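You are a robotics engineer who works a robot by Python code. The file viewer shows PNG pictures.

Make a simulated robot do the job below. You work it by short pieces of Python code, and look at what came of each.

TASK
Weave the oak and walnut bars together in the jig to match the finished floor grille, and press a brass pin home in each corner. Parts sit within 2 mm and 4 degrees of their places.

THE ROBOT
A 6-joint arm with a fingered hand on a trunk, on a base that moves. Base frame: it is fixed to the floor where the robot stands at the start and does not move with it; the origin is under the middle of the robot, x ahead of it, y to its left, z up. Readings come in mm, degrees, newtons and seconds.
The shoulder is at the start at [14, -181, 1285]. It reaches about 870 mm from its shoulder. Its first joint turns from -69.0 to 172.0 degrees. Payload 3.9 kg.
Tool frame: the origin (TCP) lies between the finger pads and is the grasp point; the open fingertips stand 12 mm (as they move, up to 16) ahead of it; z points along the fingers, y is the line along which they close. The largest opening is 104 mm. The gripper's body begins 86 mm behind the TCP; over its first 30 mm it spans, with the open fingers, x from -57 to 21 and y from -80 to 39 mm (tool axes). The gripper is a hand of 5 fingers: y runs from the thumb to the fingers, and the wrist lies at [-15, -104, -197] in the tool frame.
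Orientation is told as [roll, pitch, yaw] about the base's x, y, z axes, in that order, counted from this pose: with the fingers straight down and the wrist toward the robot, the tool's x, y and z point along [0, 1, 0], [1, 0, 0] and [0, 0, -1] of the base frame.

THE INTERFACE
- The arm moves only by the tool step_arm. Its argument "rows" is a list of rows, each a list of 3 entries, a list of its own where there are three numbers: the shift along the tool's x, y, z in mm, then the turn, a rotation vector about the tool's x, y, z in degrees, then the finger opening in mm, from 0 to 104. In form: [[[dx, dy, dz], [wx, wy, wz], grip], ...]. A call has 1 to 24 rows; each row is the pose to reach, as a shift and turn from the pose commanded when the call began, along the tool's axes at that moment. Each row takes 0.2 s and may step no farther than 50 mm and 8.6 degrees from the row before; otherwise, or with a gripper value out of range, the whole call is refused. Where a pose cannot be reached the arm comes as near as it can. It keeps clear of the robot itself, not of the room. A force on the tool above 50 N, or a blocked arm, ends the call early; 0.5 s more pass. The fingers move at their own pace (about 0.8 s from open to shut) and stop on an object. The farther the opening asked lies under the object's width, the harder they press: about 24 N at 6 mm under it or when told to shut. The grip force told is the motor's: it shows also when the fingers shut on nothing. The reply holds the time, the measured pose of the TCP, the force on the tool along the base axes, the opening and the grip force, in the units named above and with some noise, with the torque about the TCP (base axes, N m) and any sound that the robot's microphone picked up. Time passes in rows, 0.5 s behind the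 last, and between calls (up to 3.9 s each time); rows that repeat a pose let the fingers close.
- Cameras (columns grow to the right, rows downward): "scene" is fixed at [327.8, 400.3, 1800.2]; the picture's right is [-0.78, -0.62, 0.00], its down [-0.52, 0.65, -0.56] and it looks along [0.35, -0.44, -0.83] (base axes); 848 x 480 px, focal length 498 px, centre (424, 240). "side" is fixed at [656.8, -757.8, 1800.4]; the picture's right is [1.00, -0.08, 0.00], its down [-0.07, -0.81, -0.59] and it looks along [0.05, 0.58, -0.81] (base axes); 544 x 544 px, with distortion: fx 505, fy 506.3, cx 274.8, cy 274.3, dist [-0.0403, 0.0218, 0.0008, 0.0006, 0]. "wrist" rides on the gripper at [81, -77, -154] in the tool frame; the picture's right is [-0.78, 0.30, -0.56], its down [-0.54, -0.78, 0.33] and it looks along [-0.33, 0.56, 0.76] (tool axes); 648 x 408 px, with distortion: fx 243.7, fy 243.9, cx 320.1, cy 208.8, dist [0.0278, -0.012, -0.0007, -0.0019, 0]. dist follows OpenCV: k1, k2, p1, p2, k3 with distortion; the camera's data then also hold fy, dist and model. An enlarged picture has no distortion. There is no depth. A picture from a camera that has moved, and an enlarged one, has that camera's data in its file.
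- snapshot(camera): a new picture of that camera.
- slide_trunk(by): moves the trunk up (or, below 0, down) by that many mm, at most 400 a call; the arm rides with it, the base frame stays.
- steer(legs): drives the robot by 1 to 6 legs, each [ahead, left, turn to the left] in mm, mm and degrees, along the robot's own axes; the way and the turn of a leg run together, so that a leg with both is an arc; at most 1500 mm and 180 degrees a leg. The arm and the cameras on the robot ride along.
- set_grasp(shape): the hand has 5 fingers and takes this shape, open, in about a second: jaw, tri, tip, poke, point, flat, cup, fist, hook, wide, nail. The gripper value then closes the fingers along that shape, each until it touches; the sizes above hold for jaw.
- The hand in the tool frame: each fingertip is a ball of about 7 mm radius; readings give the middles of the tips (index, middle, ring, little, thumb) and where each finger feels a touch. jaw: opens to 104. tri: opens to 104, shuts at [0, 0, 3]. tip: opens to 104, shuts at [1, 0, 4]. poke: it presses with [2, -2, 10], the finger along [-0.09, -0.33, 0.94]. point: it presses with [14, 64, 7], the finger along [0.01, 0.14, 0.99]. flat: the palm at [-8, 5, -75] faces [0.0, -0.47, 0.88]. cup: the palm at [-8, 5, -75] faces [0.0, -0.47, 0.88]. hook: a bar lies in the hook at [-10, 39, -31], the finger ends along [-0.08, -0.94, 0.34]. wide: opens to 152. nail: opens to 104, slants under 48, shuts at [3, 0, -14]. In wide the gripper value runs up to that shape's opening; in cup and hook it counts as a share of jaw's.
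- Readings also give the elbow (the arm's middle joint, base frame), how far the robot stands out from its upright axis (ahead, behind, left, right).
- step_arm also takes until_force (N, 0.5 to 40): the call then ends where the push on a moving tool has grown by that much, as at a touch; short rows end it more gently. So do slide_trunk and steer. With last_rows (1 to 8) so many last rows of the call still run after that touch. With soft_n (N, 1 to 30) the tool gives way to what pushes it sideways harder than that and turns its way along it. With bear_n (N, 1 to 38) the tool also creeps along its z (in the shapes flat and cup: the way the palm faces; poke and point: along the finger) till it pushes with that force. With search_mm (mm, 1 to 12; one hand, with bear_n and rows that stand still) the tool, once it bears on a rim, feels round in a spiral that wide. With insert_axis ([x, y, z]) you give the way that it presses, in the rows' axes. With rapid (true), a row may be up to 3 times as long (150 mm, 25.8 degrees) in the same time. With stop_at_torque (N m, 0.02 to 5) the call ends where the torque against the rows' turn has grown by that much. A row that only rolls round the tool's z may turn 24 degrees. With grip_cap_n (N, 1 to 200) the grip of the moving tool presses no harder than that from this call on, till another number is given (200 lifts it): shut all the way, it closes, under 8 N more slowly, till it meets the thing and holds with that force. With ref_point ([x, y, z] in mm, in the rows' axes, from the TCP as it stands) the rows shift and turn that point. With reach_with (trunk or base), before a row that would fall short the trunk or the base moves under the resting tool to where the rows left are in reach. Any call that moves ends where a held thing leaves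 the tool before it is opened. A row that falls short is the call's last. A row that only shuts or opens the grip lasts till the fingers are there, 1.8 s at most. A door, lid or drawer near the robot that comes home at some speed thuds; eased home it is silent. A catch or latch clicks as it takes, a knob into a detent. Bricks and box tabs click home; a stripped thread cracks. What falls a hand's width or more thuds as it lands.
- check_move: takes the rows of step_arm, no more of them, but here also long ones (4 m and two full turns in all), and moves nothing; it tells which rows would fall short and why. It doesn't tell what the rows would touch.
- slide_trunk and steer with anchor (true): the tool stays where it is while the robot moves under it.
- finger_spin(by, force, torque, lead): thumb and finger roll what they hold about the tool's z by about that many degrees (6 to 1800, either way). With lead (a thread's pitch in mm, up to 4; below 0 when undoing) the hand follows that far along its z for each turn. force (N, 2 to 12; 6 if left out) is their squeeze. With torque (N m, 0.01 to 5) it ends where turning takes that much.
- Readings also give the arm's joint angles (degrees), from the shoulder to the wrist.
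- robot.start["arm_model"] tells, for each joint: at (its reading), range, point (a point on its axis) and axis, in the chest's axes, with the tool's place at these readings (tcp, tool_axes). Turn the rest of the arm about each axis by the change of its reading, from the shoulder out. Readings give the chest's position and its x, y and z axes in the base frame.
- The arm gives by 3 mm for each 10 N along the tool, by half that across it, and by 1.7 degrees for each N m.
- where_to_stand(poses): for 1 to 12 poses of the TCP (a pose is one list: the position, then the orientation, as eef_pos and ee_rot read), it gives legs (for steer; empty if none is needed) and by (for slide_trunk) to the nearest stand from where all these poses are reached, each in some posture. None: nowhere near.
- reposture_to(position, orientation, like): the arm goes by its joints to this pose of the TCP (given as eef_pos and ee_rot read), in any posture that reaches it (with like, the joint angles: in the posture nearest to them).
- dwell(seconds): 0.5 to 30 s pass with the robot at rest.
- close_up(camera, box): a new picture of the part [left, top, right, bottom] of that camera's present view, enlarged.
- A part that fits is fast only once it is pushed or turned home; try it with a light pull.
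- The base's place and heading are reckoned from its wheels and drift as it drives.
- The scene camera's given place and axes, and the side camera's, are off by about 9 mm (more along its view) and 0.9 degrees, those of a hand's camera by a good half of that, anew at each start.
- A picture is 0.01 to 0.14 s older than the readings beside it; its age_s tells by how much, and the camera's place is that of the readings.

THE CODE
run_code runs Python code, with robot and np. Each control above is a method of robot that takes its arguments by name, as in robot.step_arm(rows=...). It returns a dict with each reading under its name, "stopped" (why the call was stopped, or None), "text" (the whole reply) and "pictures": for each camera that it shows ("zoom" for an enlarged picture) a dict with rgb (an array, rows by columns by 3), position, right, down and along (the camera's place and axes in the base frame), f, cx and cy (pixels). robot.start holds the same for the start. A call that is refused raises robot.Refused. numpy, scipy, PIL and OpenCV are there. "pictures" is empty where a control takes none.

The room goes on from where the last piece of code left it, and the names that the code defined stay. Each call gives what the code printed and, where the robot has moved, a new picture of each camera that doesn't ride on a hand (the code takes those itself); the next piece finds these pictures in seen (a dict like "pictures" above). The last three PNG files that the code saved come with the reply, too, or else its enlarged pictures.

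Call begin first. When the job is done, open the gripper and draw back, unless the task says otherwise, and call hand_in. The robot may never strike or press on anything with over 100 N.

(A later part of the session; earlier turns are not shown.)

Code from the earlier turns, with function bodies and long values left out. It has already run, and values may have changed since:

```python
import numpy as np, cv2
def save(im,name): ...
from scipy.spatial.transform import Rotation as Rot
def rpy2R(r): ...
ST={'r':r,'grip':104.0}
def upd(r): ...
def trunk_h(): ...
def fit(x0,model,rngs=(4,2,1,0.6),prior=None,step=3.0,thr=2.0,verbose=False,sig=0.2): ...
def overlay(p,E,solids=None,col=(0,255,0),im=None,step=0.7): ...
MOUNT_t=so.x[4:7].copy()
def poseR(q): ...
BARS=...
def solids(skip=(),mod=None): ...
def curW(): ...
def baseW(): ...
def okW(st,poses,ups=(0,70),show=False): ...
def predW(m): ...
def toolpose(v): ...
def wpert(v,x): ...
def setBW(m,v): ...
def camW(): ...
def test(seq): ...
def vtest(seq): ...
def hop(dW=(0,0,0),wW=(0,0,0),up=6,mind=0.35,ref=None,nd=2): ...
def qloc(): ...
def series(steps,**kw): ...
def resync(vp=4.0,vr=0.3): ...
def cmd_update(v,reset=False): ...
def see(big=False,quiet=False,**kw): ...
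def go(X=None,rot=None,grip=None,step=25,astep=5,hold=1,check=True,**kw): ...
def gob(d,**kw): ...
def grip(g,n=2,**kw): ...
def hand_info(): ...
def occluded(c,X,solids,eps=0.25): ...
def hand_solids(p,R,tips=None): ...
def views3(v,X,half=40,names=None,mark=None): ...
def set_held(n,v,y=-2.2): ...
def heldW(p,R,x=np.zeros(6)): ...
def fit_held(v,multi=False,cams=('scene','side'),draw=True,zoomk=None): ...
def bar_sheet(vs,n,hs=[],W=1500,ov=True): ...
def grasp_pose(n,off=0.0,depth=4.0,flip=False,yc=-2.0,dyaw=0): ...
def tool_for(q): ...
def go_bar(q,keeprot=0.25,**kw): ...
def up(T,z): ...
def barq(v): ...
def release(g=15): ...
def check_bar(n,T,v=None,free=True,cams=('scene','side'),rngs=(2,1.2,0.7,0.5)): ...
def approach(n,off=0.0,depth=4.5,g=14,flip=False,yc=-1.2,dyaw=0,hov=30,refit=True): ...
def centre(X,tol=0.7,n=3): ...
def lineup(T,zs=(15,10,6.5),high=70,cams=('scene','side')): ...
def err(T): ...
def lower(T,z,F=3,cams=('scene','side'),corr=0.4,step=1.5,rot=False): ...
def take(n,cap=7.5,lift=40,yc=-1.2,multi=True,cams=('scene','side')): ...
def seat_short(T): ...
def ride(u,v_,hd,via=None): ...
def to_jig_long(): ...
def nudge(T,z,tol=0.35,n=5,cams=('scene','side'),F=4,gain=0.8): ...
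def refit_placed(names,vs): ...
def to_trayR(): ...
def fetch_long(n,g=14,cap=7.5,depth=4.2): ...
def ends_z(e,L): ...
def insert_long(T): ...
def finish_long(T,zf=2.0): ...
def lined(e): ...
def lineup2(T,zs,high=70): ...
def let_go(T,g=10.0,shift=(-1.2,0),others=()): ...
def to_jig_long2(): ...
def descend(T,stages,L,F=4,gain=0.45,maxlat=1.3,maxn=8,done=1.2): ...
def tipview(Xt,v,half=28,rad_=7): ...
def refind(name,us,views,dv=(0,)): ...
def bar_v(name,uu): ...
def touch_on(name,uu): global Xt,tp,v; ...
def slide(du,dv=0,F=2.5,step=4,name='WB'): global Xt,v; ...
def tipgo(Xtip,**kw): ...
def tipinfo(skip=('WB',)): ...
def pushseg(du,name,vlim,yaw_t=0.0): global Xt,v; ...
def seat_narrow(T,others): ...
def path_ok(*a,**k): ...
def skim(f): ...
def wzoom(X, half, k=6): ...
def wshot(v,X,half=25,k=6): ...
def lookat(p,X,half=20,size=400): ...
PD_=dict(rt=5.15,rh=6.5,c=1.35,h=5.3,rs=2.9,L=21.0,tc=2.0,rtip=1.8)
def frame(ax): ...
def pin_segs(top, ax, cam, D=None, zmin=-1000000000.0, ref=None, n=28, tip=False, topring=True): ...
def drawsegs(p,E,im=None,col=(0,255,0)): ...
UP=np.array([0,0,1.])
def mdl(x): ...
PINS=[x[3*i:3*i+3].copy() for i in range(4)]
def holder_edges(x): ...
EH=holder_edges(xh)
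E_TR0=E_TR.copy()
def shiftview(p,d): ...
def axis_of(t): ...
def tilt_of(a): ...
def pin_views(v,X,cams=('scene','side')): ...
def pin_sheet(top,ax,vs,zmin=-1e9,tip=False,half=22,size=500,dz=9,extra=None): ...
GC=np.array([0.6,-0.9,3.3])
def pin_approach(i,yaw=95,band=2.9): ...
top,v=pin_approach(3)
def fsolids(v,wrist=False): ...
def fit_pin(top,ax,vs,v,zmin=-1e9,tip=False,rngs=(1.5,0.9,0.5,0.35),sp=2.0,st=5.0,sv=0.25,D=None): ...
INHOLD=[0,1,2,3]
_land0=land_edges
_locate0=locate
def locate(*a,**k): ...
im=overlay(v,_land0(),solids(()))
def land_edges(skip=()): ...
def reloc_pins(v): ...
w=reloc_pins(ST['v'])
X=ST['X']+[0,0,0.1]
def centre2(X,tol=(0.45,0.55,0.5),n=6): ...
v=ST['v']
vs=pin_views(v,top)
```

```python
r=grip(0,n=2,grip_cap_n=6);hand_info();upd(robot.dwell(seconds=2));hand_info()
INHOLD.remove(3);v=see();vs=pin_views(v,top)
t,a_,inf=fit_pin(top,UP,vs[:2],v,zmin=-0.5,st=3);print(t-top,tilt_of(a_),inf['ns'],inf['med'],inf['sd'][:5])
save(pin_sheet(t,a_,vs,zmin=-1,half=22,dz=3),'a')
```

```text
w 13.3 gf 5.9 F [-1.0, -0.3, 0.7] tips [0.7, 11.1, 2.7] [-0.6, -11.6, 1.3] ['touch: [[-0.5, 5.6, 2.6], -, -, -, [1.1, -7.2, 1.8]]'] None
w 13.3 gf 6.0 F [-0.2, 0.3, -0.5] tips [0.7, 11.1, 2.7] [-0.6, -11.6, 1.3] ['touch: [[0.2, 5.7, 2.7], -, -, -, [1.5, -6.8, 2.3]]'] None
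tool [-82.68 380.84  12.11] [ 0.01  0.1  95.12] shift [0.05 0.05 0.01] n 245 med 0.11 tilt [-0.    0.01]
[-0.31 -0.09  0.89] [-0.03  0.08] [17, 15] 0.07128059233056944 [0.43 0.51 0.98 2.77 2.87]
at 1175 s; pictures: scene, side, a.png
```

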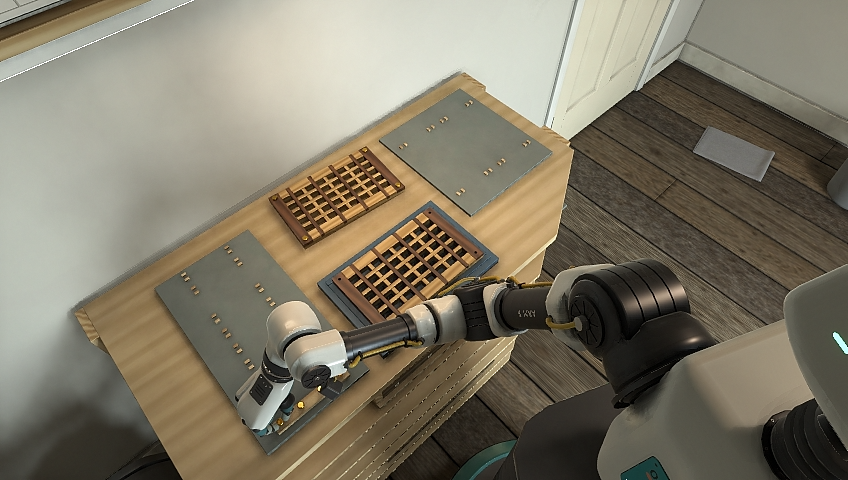

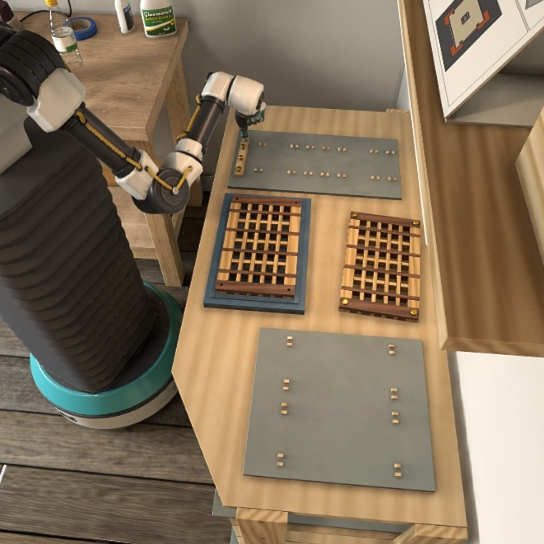

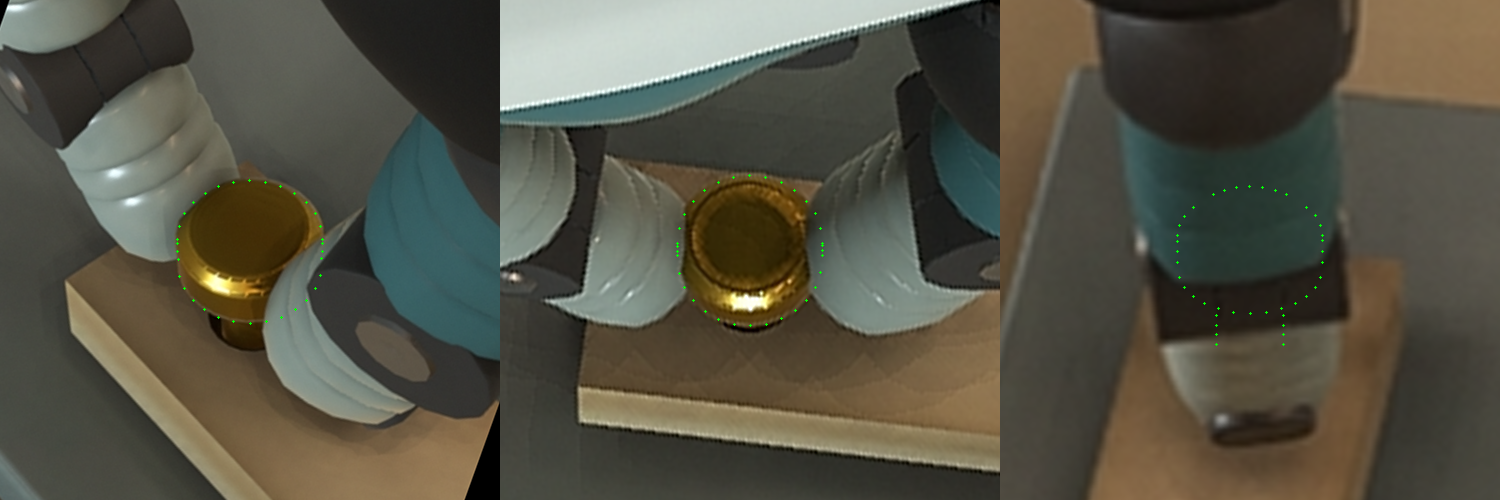

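```python
p,R=toolpose(v);PH=dict(t=R.T@(np.r_[t[:2],12.2]-p),a=R.T@UP)
r=gob((0,0,14),step=2.5);hand_info();r=gob((0,0,26),step=6);hand_info();upd(robot.dwell(seconds=1.5))
v=see();p,R=toolpose(v);t=p+R@PH['t'];a_=R@PH['a'];vs=pin_views(v,t-[0,0,9])
save(pin_sheet(t,a_,vs,half=22,dz=9,tip=True),'a');print(PH)
```

```text
w 13.3 gf 6.1 F [0.0, -0.1, 0.1] tips [0.7, 11.1, 2.7] [-0.6, -11.6, 1.3] ['touch: [[0.5, 5.6, 3.2], -, -, -, [1.3, -6.8, 2.0]]'] None
w 13.3 gf 5.9 F [0.3, -0.6, -0.3] tips [0.7, 11.1, 2.7] [-0.6, -11.6, 1.3] ['touch: [[-0.1, 5.8, 2.8], -, -, -, [0.7, -7.1, 1.7]]'] None
tool [-81.59 380.94  52.79] [-0.    0.1  95.08] shift [ 0.29 -1.23 -0.63] n 288 med 0.10 tilt [ 0. -0.]
{'t': array([ 1.24, -1.04, -0.09]), 'a': array([ 0., -0., -1.])}
at 1181 s; pictures: scene, side, a.png
```

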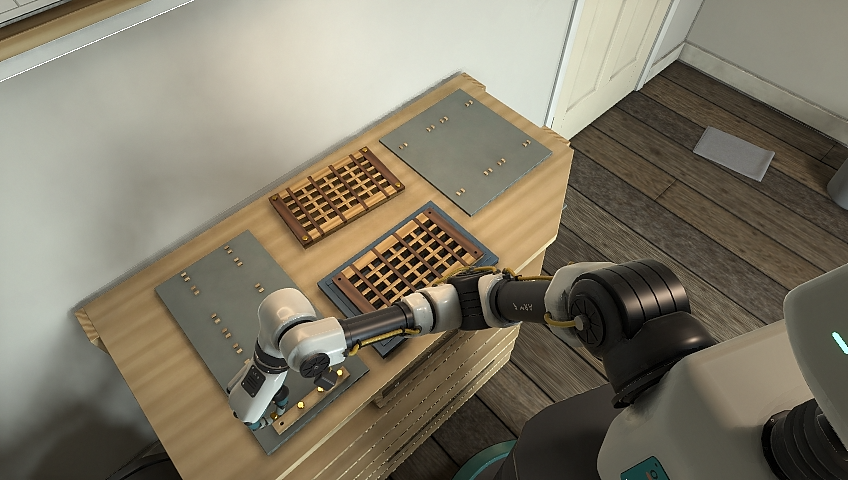

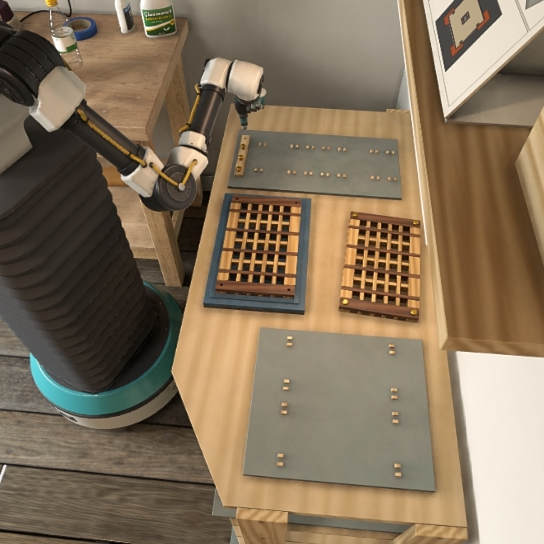

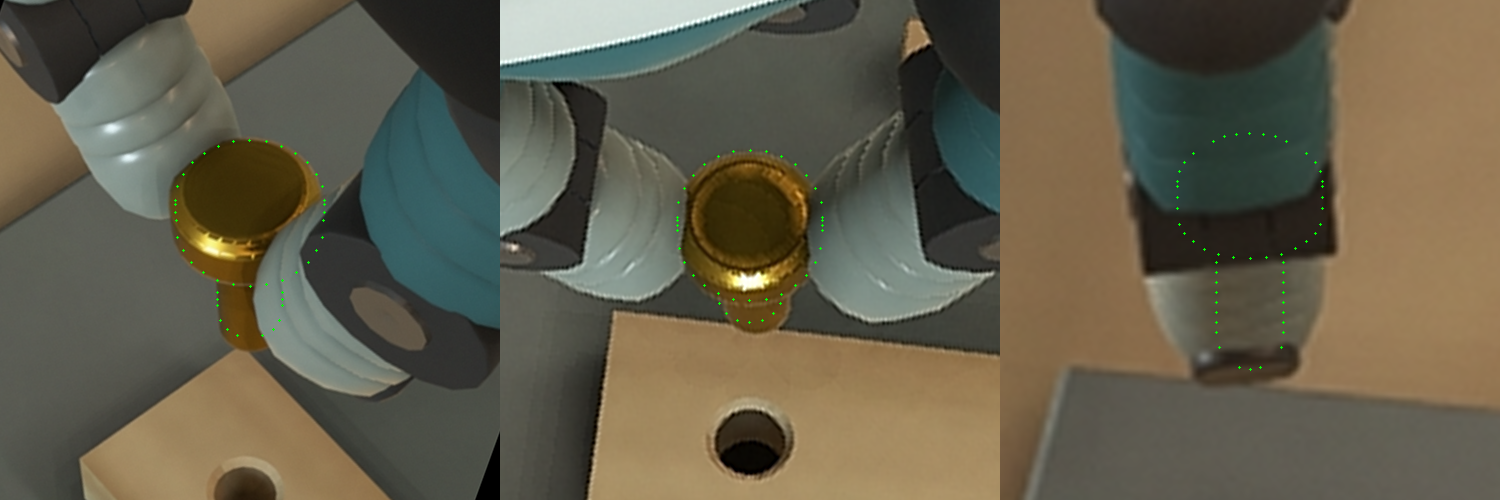

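```python
b_=baseW();s=(b_[0],b_[1],b_[2],trunk_h())
print([(yaw,round(okW(s,[[-60,370,70,0,0,yaw]],ups=(0,)),1)) for yaw in (120,135,150,165)])
go([-60,370,70],[0,0,150],astep=4);upd(robot.dwell(seconds=1));hand_info()
v=see();p,R=toolpose(v);t=p+R@PH['t'];a_=R@PH['a'];vs=pin_views(v,t-[0,0,9])
save(np.hstack([lookat(p_,t-[0,0,11],18,500)['rgb'] for p_ in vs]),'a')
```

```text
[(120, np.float64(29.5)), (135, np.float64(19.2)), (150, np.float64(8.6)), (165, -1)]
w 13.1 gf 6.2 F [0.9, -0.1, -0.2] tips [0.7, 11.1, 2.7] [0.4, -11.5, 2.5] ['touch: [[1.1, 5.8, 2.8], -, -, -, [1.3, -6.5, 1.4]]'] None
tool [-59.55 370.86  70.53] [  0.25  -0.18 149.95] shift [-0.83  1.72  0.74] n 364 med 0.08 tilt [ 0.03 -0.04]
at 1185 s; pictures: scene, side, a.png
```

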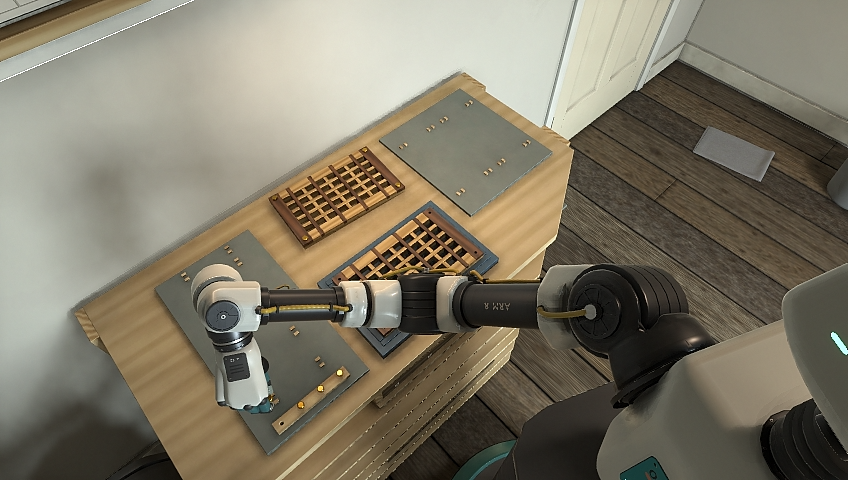

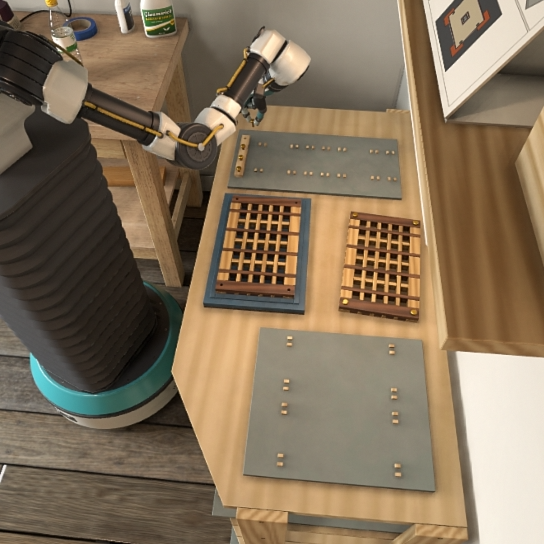

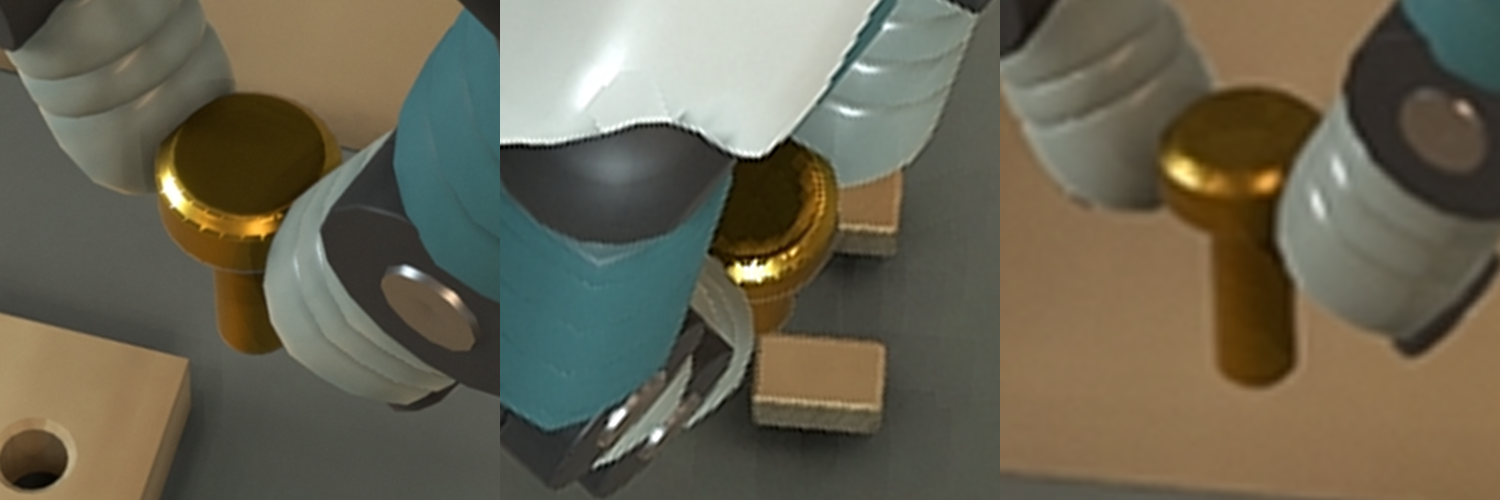

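```python
PD_.update(tc=1.0,rtip=2.0,rh=6.42)
for L in (20.5,21,21.5,22,22.5,23):
    D=dict(PD_);D['L']=L
    t1,a1,inf=fit_pin(t,a_,[vs[0],vs[2]],v,tip=True,D=D)
    print(L,R.T@(t1-p),tilt_of(a1),inf['ns'],round(inf['med'],3),round(float(np.sqrt(np.mean(np.minimum(inf['r'][:sum(inf['ns'])]**2,0.09)))),3),inf['shift'],inf['sd'][:5])
D=dict(PD_);D['L']=22;PD_['L']=22;t1,a1,inf=fit_pin(t,a_,[vs[0],vs[2]],v,tip=True)
save(pin_sheet(t1,a1,inf['vs'],half=16,dz=11,tip=True,size=700),'a')
```

```text
20.5 [ 0.49 -0.69  0.56] [-1.44  2.65] [21, 33] 0.107 0.169 [ 0.04 -0.04] [0.39 0.68 0.73 1.42 1.71]
21 [ 0.43 -0.58  0.65] [-1.49  2.09] [23, 32] 0.085 0.15 [ 0.02 -0.05] [0.38 0.65 0.72 1.36 1.52]
21.5 [ 0.49 -0.64  0.59] [-1.17  0.94] [24, 32] 0.066 0.135 [ 0.01 -0.04] [0.37 0.63 0.71 1.3  1.38]
22 [ 0.64 -0.76  0.41] [-0.87 -0.35] [23, 34] 0.07 0.146 [ 0.01 -0.03] [0.35 0.63 0.72 1.19 1.32]
22.5 [ 0.72 -0.9   0.33] [-0.41 -1.47] [23, 34] 0.12 0.168 [-0.01 -0.03] [0.35 0.68 0.76 1.14 1.42]
23 [ 0.74 -0.92  0.32] [-0.25 -2.15] [23, 34] 0.118 0.181 [-0.02 -0.02] [0.35 0.72 0.8  1.13 1.48]
at 1185 s; pictures: a.png
```

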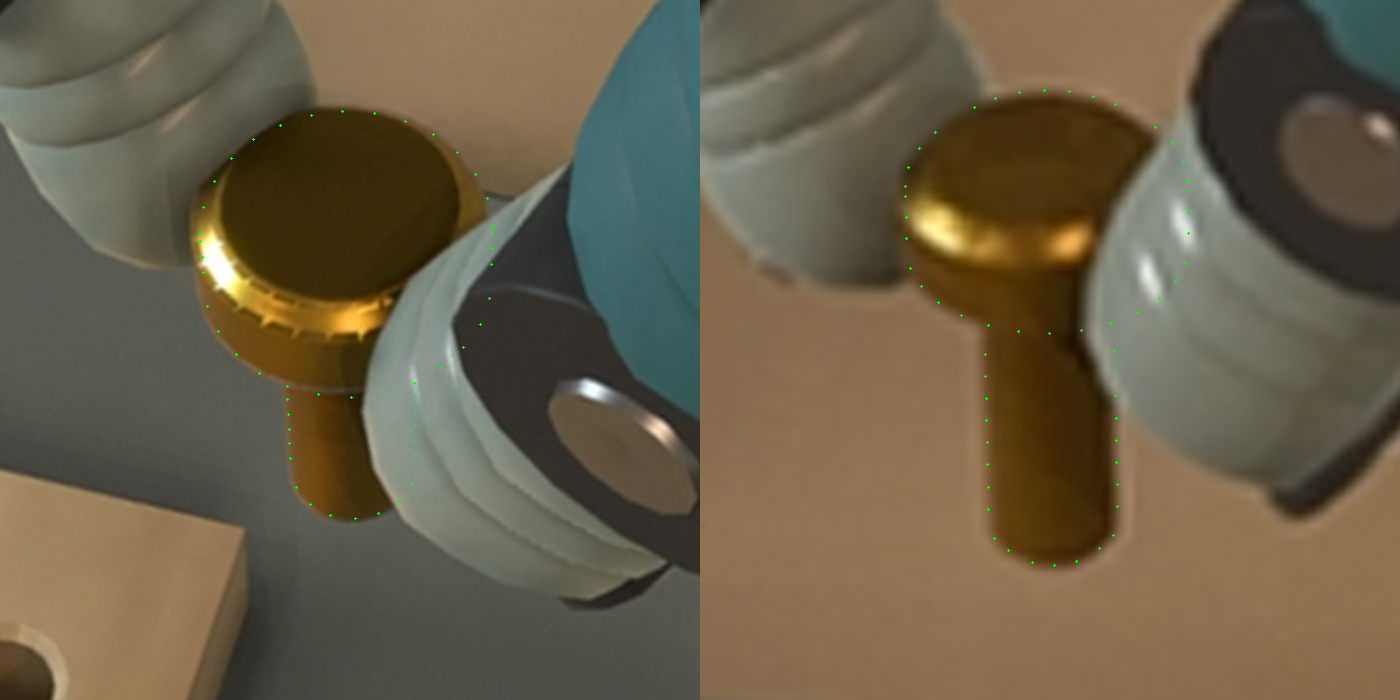

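```python
PD_['L']=21.8;t1,a1,inf=fit_pin(t,a_,[vs[0],vs[2]],v,tip=True);PH=dict(t=R.T@(t1-p),a=R.T@a1);print(PH)
go([-30,350,120],[0,0,107],astep=4);v=ride(-575,80,45)
def hole_xy(n,s):
    q=BARS[n][1];return (q[:3]+poseR(q)@np.array([73.0*s,0,19]))
HO=hole_xy('E2',1);print(HO)
RI=rpy2R([0,0,85])
def pinW(v):
    p,R=toolpose(v);t=p+R@PH['t'];a_=R@PH['a'];return t,a_,t-a_*PD_['L']
def tool_for_tip(Xtip,R): return np.array(Xtip,float)-R@(PH['t']-PH['a']*PD_['L'])
go(tool_for_tip(HO+[0,0,50],RI),RI);go(tool_for_tip(HO+[0,0,10],RI),RI);upd(robot.dwell(seconds=1));v=see();hand_info()
t,a_,tipW=pinW(v);vs=pin_views(v,t-[0,0,14])
t1,a1,inf=fit_pin(t,a_,vs,v,tip=True,st=3,sp=1);print(t1-t,tilt_of(a1),inf['ns'],round(inf['med'],3),inf['shift'],inf['sd'][:5])
def ringsegs(c,r,n=24): 
    th=np.arange(n)*2*np.pi/n;X=c+r*np.c_[np.cos(th),np.sin(th),0*th];T=np.c_[-np.sin(th),np.cos(th),0*th];return np.stack([X-1.6*T,X+1.6*T],1)
save(pin_sheet(t1,a1,inf['vs'],half=22,dz=16,tip=True,extra=ringsegs(HO,3.3)),'a')
```

```text
{'t': array([ 0.59, -0.74,  0.49]), 'a': array([ 0.01,  0.02, -1.  ])}
base [151.6, 153.3, 31.4] None
w 13.1 gf 6.3 F [0.1, 0.7, 0.2] tips [0.7, 11.1, 2.7] [0.4, -11.5, 2.5] ['touch: [[0.9, 5.3, 2.7], -, -, -, [1.0, -7.1, 2.0]]'] None
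coarse [959.   1.   0.   8.] second [653.5   1.  -26.    8. ]
tool [ 33.69 125.66 119.44] [ 0.01 -0.32 84.4 ] shift [ 1.69 -9.56 -1.29] n 2355 med 0.16 tilt [0.02 0.  ]
baseW [-576.24   83.11   44.2 ]
[ 73.51 127.89  19.14]
tool [ 73.94 129.29  50.43] [-0.09 -0.16 84.88] shift [-1.53 -0.22  1.08] n 1899 med 0.12 tilt [-0.03  0.11]
w 13.1 gf 6.0 F [-0.3, -0.3, -0.4] tips [0.7, 11.1, 2.7] [-0.1, -12.4, 1.9] ['touch: [[1.7, 6.3, 2.8], -, -, -, [0.9, -7.0, 2.5]]'] None
[-0.08 -0.09  0.62] [-0.08  2.63] [25, 29, 0] 0.138 [-0.08  0.01  0.    0.  ] [0.35 0.38 0.54 1.05 1.3 ]
at 1194 s; pictures: scene, side, a.png
```

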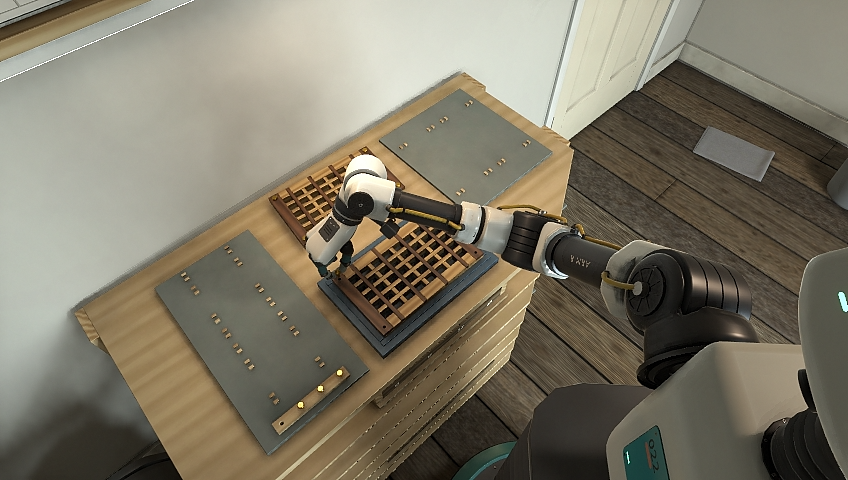

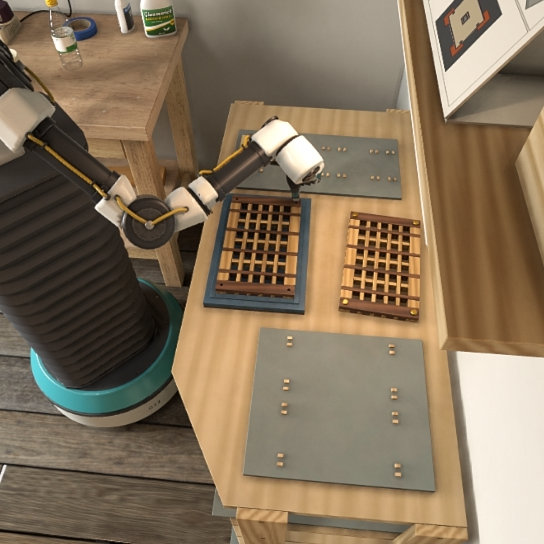

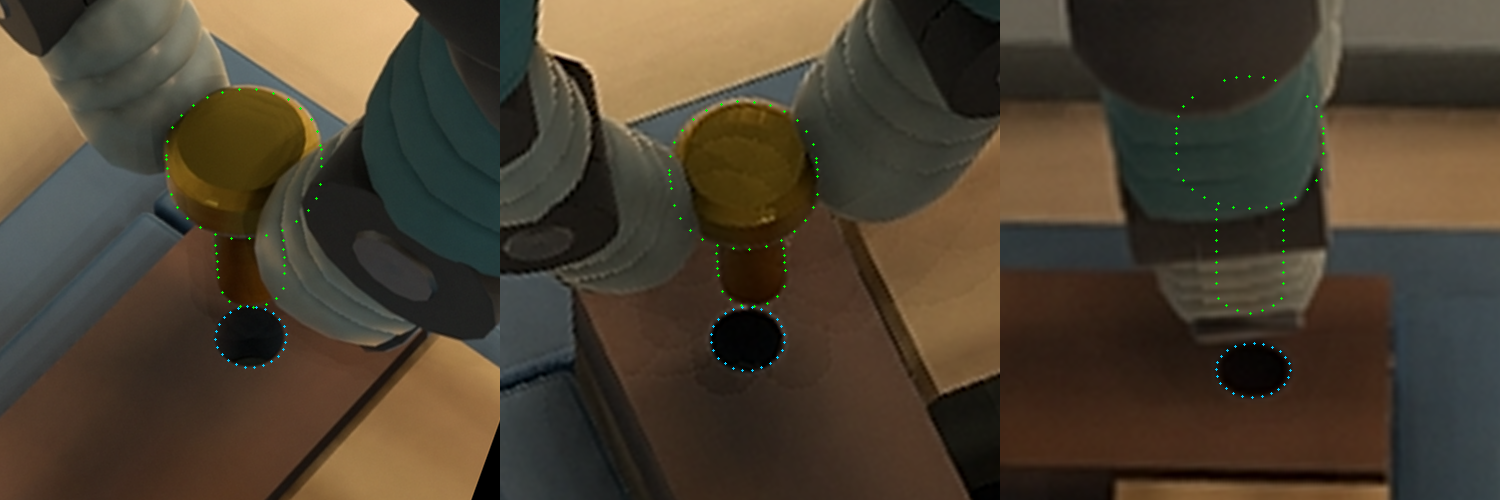

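```python
def pin_meas(cams=('scene',),zmin=None,holefit=True,draw=True,st=2.0,sp=0.7,dwell=0.0):
    if dwell: upd(robot.dwell(seconds=dwell))
    v=see(quiet=True);p,R=toolpose(v);t,a_,tipW=pinW(v);vs=pin_views(v,t-[0,0,14],cams)
    inside=tipW[2]<HO[2]+0.3
    if holefit and tipW[2]>HO[2]+1.0:
        for j,p_ in enumerate(vs):
            so=fsolids(v,p_['cam']=='wrist')+[('c',t-a_*2,t-a_*3,7.0),('c',t-a_*3,tipW+a_*2.5,3.9)]
            d,inf=fit(np.zeros(2),lambda d:[(shiftview(p_,d),ringsegs(HO,3.25),so)],(0.8,0.5),prior=lambda d:d/0.3,sig=0.12)
            if inf['n']>=8: vs[j]=shiftview(p_,d)
    t1,a1,inf=fit_pin(t,a_,vs,v,tip=not inside,zmin=HO[2]+0.4,st=st,sp=sp,sv=0.12,rngs=(1.2,0.8,0.5,0.35))
    PH.update(t=R.T@(t1-p),a=R.T@a1);e=t1-a1*PD_['L']-HO
    print('tip err',e,'tilt',tilt_of(a1),'d',t1-t,inf['ns'],round(inf['med'],2),'F',ST['r']['force'])
    if draw: save(pin_sheet(t1,a1,inf['vs'],half=18,dz=13,tip=not inside,zmin=HO[2],extra=ringsegs(HO,3.25),size=600),'a')
    cmd_update(v,False);ST['pe']=e;ST['pa']=a1
    return e,tilt_of(a1)
def upright_R(gain=1.0):
    p,R=toolpose(ST['v']);a_=R@PH['a'];w=np.cross(a_,UP)*gain;return Rot.from_rotvec(w).as_matrix()@R
p,R=toolpose(v);PH=dict(t=R.T@(t1-p),a=R.T@a1)
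Rn=upright_R(0.85);go(tool_for_tip(HO+[0,0,6],Rn),Rn,step=3);e,tl=pin_meas(dwell=0.5)
gob((-0.7*e[0],-0.7*e[1],2.5-e[2]),step=2,until_force=2.5);e,tl=pin_meas()
```

```text
tip err [-0.04  0.07  6.89] tilt [-0.1   1.09] d [-0.15  0.01  0.22] [26, 30] 0.08 F [-0.1, 0.7, -0.1]
tip err [-0.39 -0.49  2.6 ] tilt [0.2  1.16] d [-0.14  0.15  0.01] [25, 32] 0.13 F [0.4, -0.2, 0.0]
at 1198 s; pictures: scene, side, a.png
```

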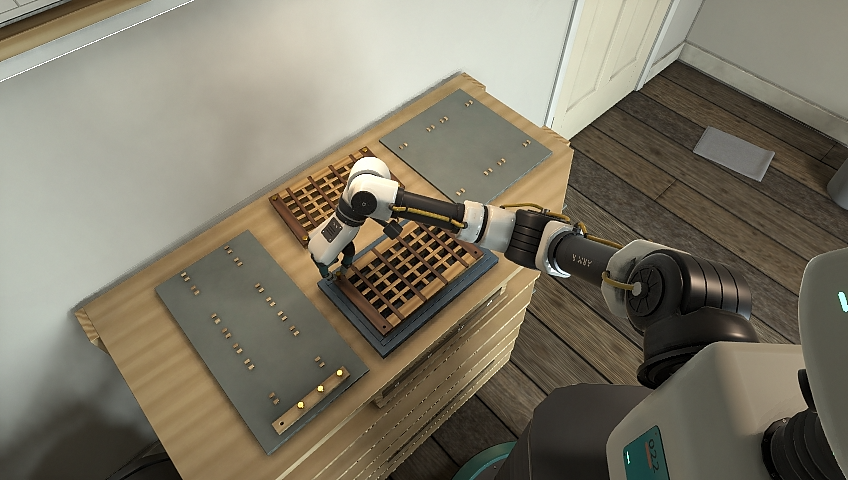

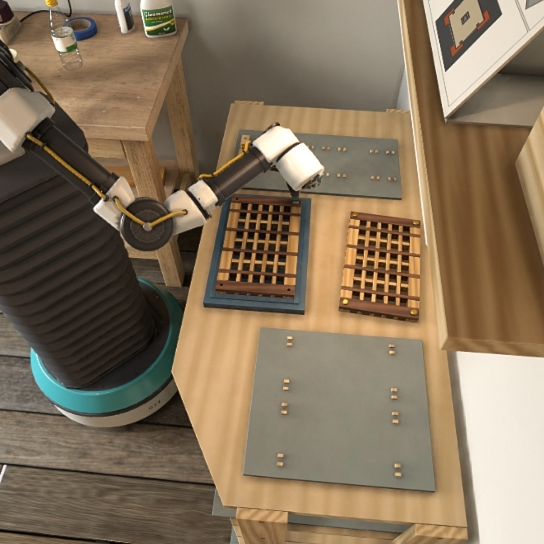

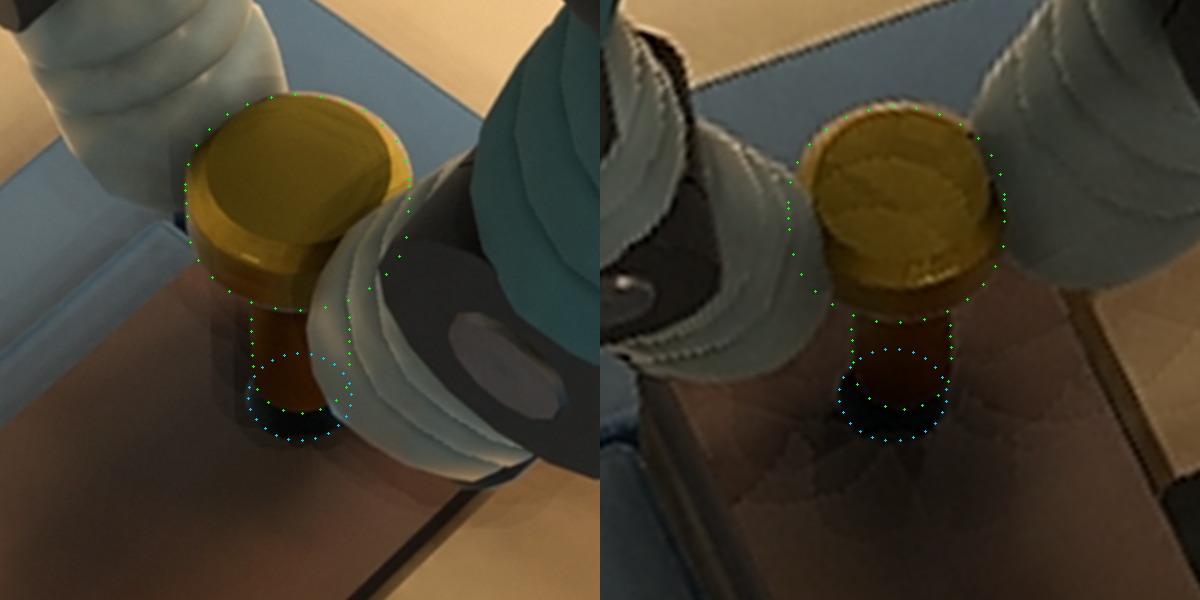

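```python
gob((-0.7*e[0],-0.7*e[1],-1.4),step=1.0,until_force=2,hold=0);r=gob((0,0,-5),step=1.0,until_force=2);hand_info();e,tl=pin_meas()
```

```text
w 13.1 gf 5.8 F [0.5, 0.2, -0.1] tips [0.7, 11.1, 2.7] [1.8, -13.3, 1.5] ['touch: [[0.5, 6.0, 2.6], -, -, -, [0.8, -6.8, 1.6]]'] None
tip err [-0.6   0.14 -3.33] tilt [0.4  1.06] d [-0.11 -0.12 -0.02] [20, 20] 0.07 F [-0.4, -0.3, -0.1]
at 1200 s; pictures: scene, side, a.png
```

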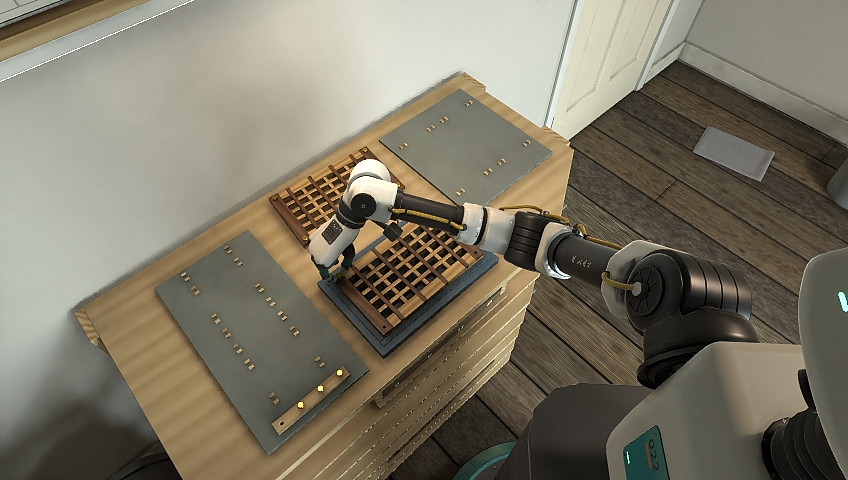

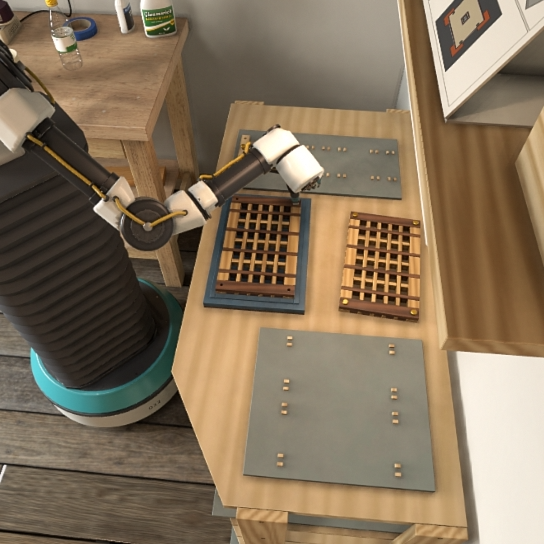

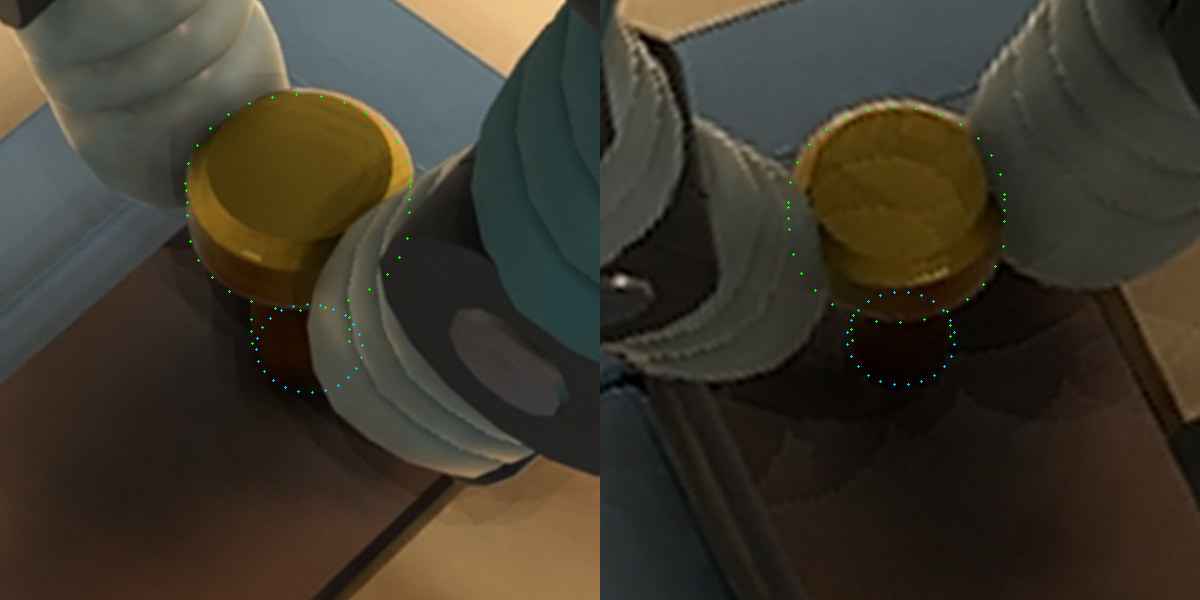

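```python
r=gob((-0.5*e[0],-0.5*e[1],-8.3-e[2]),step=1.0,until_force=3);hand_info();e,tl=pin_meas()
```

```text
w 13.1 gf 5.9 F [0.0, -0.1, -0.1] tips [0.7, 11.1, 2.7] [1.8, -13.3, 1.5] ['touch: [[1.3, 6.0, 3.0], -, -, -, [0.8, -6.6, 1.6]]'] None
tip err [ 0.37 -0.01 -8.06] tilt [0.57 0.91] d [-0.    0.02  0.02] [16, 16] 0.08 F [-0.4, 0.2, 0.0]
at 1202 s; pictures: scene, side, a.png
```

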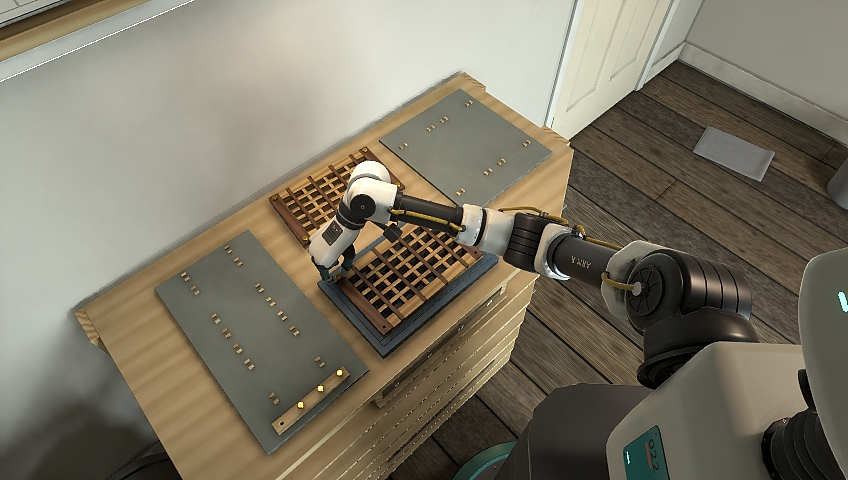

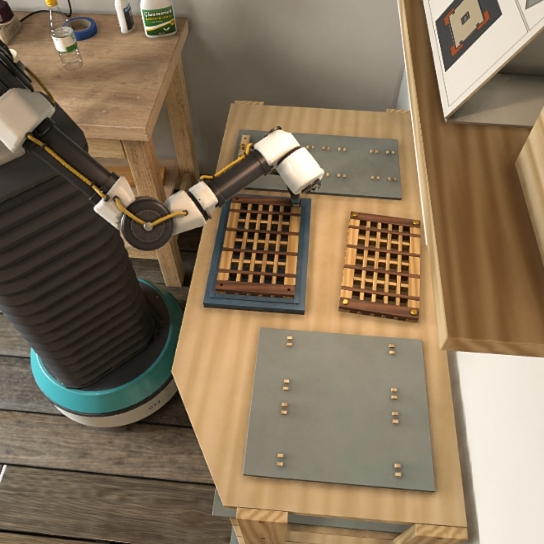

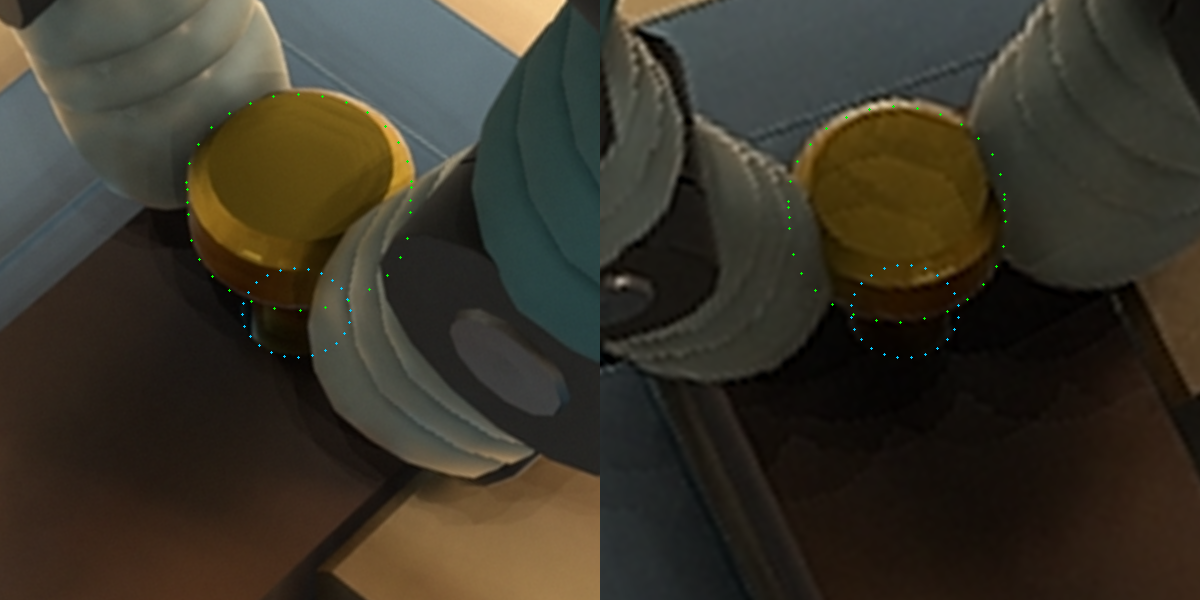

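```python
r=grip(20,n=2);hand_info();print(r['text'][-200:]);gob((0,0,12),step=3);gob((0,0,25))
def pin_stand(HO,cams=('scene','side'),zs=np.arange(24,38,1.5),half=18):
    v=see(quiet=True);vs=pin_views(v,HO+[0,0,8],cams);best=None
    for z_ in zs:
        t,a_,inf=fit_pin(np.r_[HO[:2],z_],UP,vs,v,zmin=HO[2]+0.4,st=1.0,sp=1.0,sv=0.15,rngs=(1.2,0.8,0.5,0.35))
        sc_=sum(np.sum(np.minimum(m[4],15)) for m in inf['MS'])*np.mean(np.abs(inf['r'])<0.2)-200*max(0,np.hypot(*(t-HO)[:2])-0.8)
        if best is None or sc_>best[0]: best=(sc_,t,a_,inf)
    _,t,a_,inf=best;print('pin top',t,'over wood',round(t[2]-HO[2],2),'tilt',tilt_of(a_),inf['ns'],round(inf['med'],2))
    save(pin_sheet(t,a_,inf['vs'],half=half,dz=5,zmin=HO[2],size=500),'a');return t
t=pin_stand(HO)
```

```text
w 20.3 gf 0.0 F [-0.3, 0.7, 0.1] tips [-0.4, 16.5, 4.4] [0.3, -17.6, 3.7] [] None
, heading: [151.5, 153.3, 31.4]
stands out: [552.0, 310.0, 284.0, 557.0]
chest position: [134.3, 134.7, 1306.2]
chest axes: [[0.8527, 0.5224, -0.0079], [-0.5224, 0.8527, 0.0037], [0.0087, 0.001, 1.0]]
pin top [ 73.67 127.78  28.7 ] over wood 9.56 tilt [-0.14  0.03] [32, 34, 32] 0.12
at 1206 s; pictures: scene, side, a.png
```

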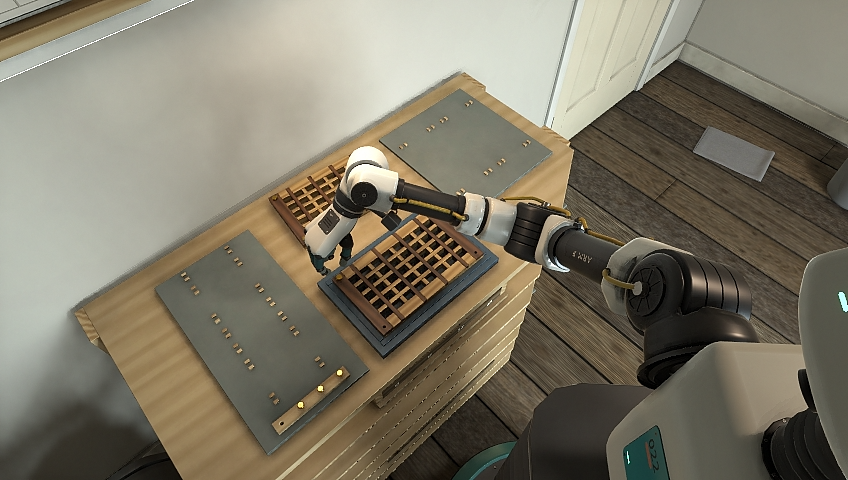

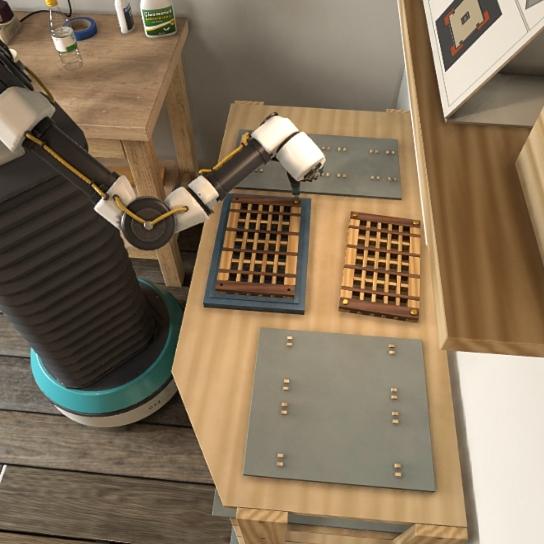

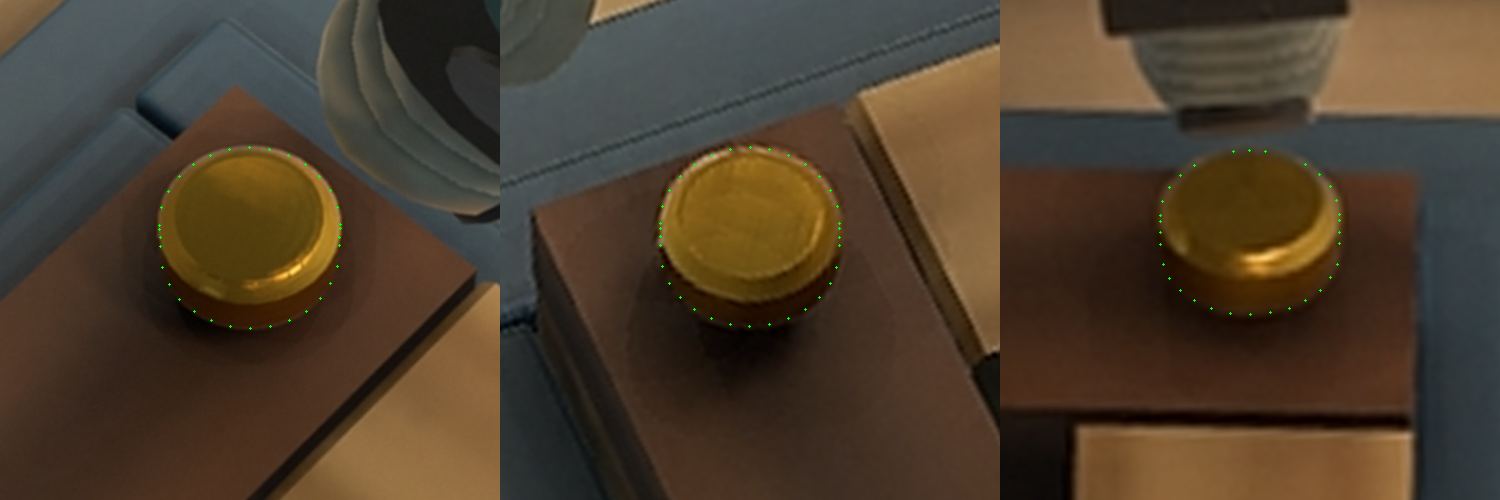

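```python
PLACED={'FL':t}
def pin_approach(i,yaw=95,band=2.8):
    top=PINS[i].copy();top[2]=12.0;R=rpy2R([0,0,yaw]);X=top-[0,0,band]-R@GC
    go(X+[0,0,60],R,grip=19);v=see(quiet=True);go(X+[0,0,32]);v=see();w=reloc_pins(v);d=toolpose(w)[0]-toolpose(v)[0];print('reloc diff',d)
    if np.abs(d).max()>0.6: v=see();cmd_update(v,True)
    else: setBW(v,v)
    go(X+[0,0,14]);v=see(quiet=True)
    vs=pin_views(v,top,cams=('scene',));t,a_,inf=fit_pin(top,UP,vs,v,zmin=-0.5,st=1.0,sp=0.7);print('pin',t,t-top,tilt_of(a_),inf['ns'],round(inf['med'],2))
    if np.abs(t-top).max()>1.0 or inf['ns'][0]<8: raise RuntimeError('pin not where expected')
    print('hover err',toolpose(v)[0]-X)
    go(X+[0,0,0.3],step=3,until_force=3);hand_info();v=see(quiet=True);print('grasp err',toolpose(v)[0]-X);ST['X']=X
    centre2(X);v=ST['v'];vs=pin_views(v,top);save(pin_sheet(top,UP,vs,zmin=-1,half=28,dz=3),'a');hand_info();return top,v
go([70,128,125],[0,0,85]);go([20,120,130],[0,0,80]);v=ride(-575,80,63)
top,v=pin_approach(2)
```

```text
base [151.2, 153.6, 49.2] None
w 20.4 gf 0.1 F [0.1, -0.4, 0.5] tips [-0.4, 16.5, 4.4] [0.3, -17.6, 3.7] [] None
coarse [295.9  -0.5   2.5  -6.5] second [196.8  -0.5 -36.   -6. ]
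tool [-21.7  303.39 128.89] [ 0.07  0.16 98.38] shift [-2.9   7.1   0.82] n 447 med 0.13 tilt [-0.05 -0.04]
baseW [-577.9    83.23   62.68]
tool [-82.74 337.31  45.14] [-0.1  -0.17 95.13] shift [1.07 0.05 0.83] n 362 med 0.10 tilt [-0.03 -0.01]
(np.float32(2572.8555), array([ 0.01, -0.  , -0.04,  0.  ,  0.  ,  0.02]), 181, 0.05391932542916336)
reloc diff [-0.02  0.02 -0.04]
pin [-83.68 335.85  12.22] [0.01 0.02 0.22] [-0.03 -0.05] [28, 34] 0.11
hover err [ 0.9  -1.18 14.14]
w 20.4 gf 0.0 F [-0.1, 0.0, -0.1] tips [-0.4, 16.5, 4.4] [0.3, -17.6, 3.7] [] None
grasp err [-0.89 -0.3   1.4 ]
centre [ 0.07  0.55 -0.08]
w 19.8 gf 0.0 F [-0.3, -0.8, 1.7] tips [-0.4, 16.5, 4.4] [0.3, -17.6, 3.7] ['touch: [-, -, -, -, [4.8, -21.3, 12.2]]'] None
at 1219 s; pictures: scene, side, a.png
```

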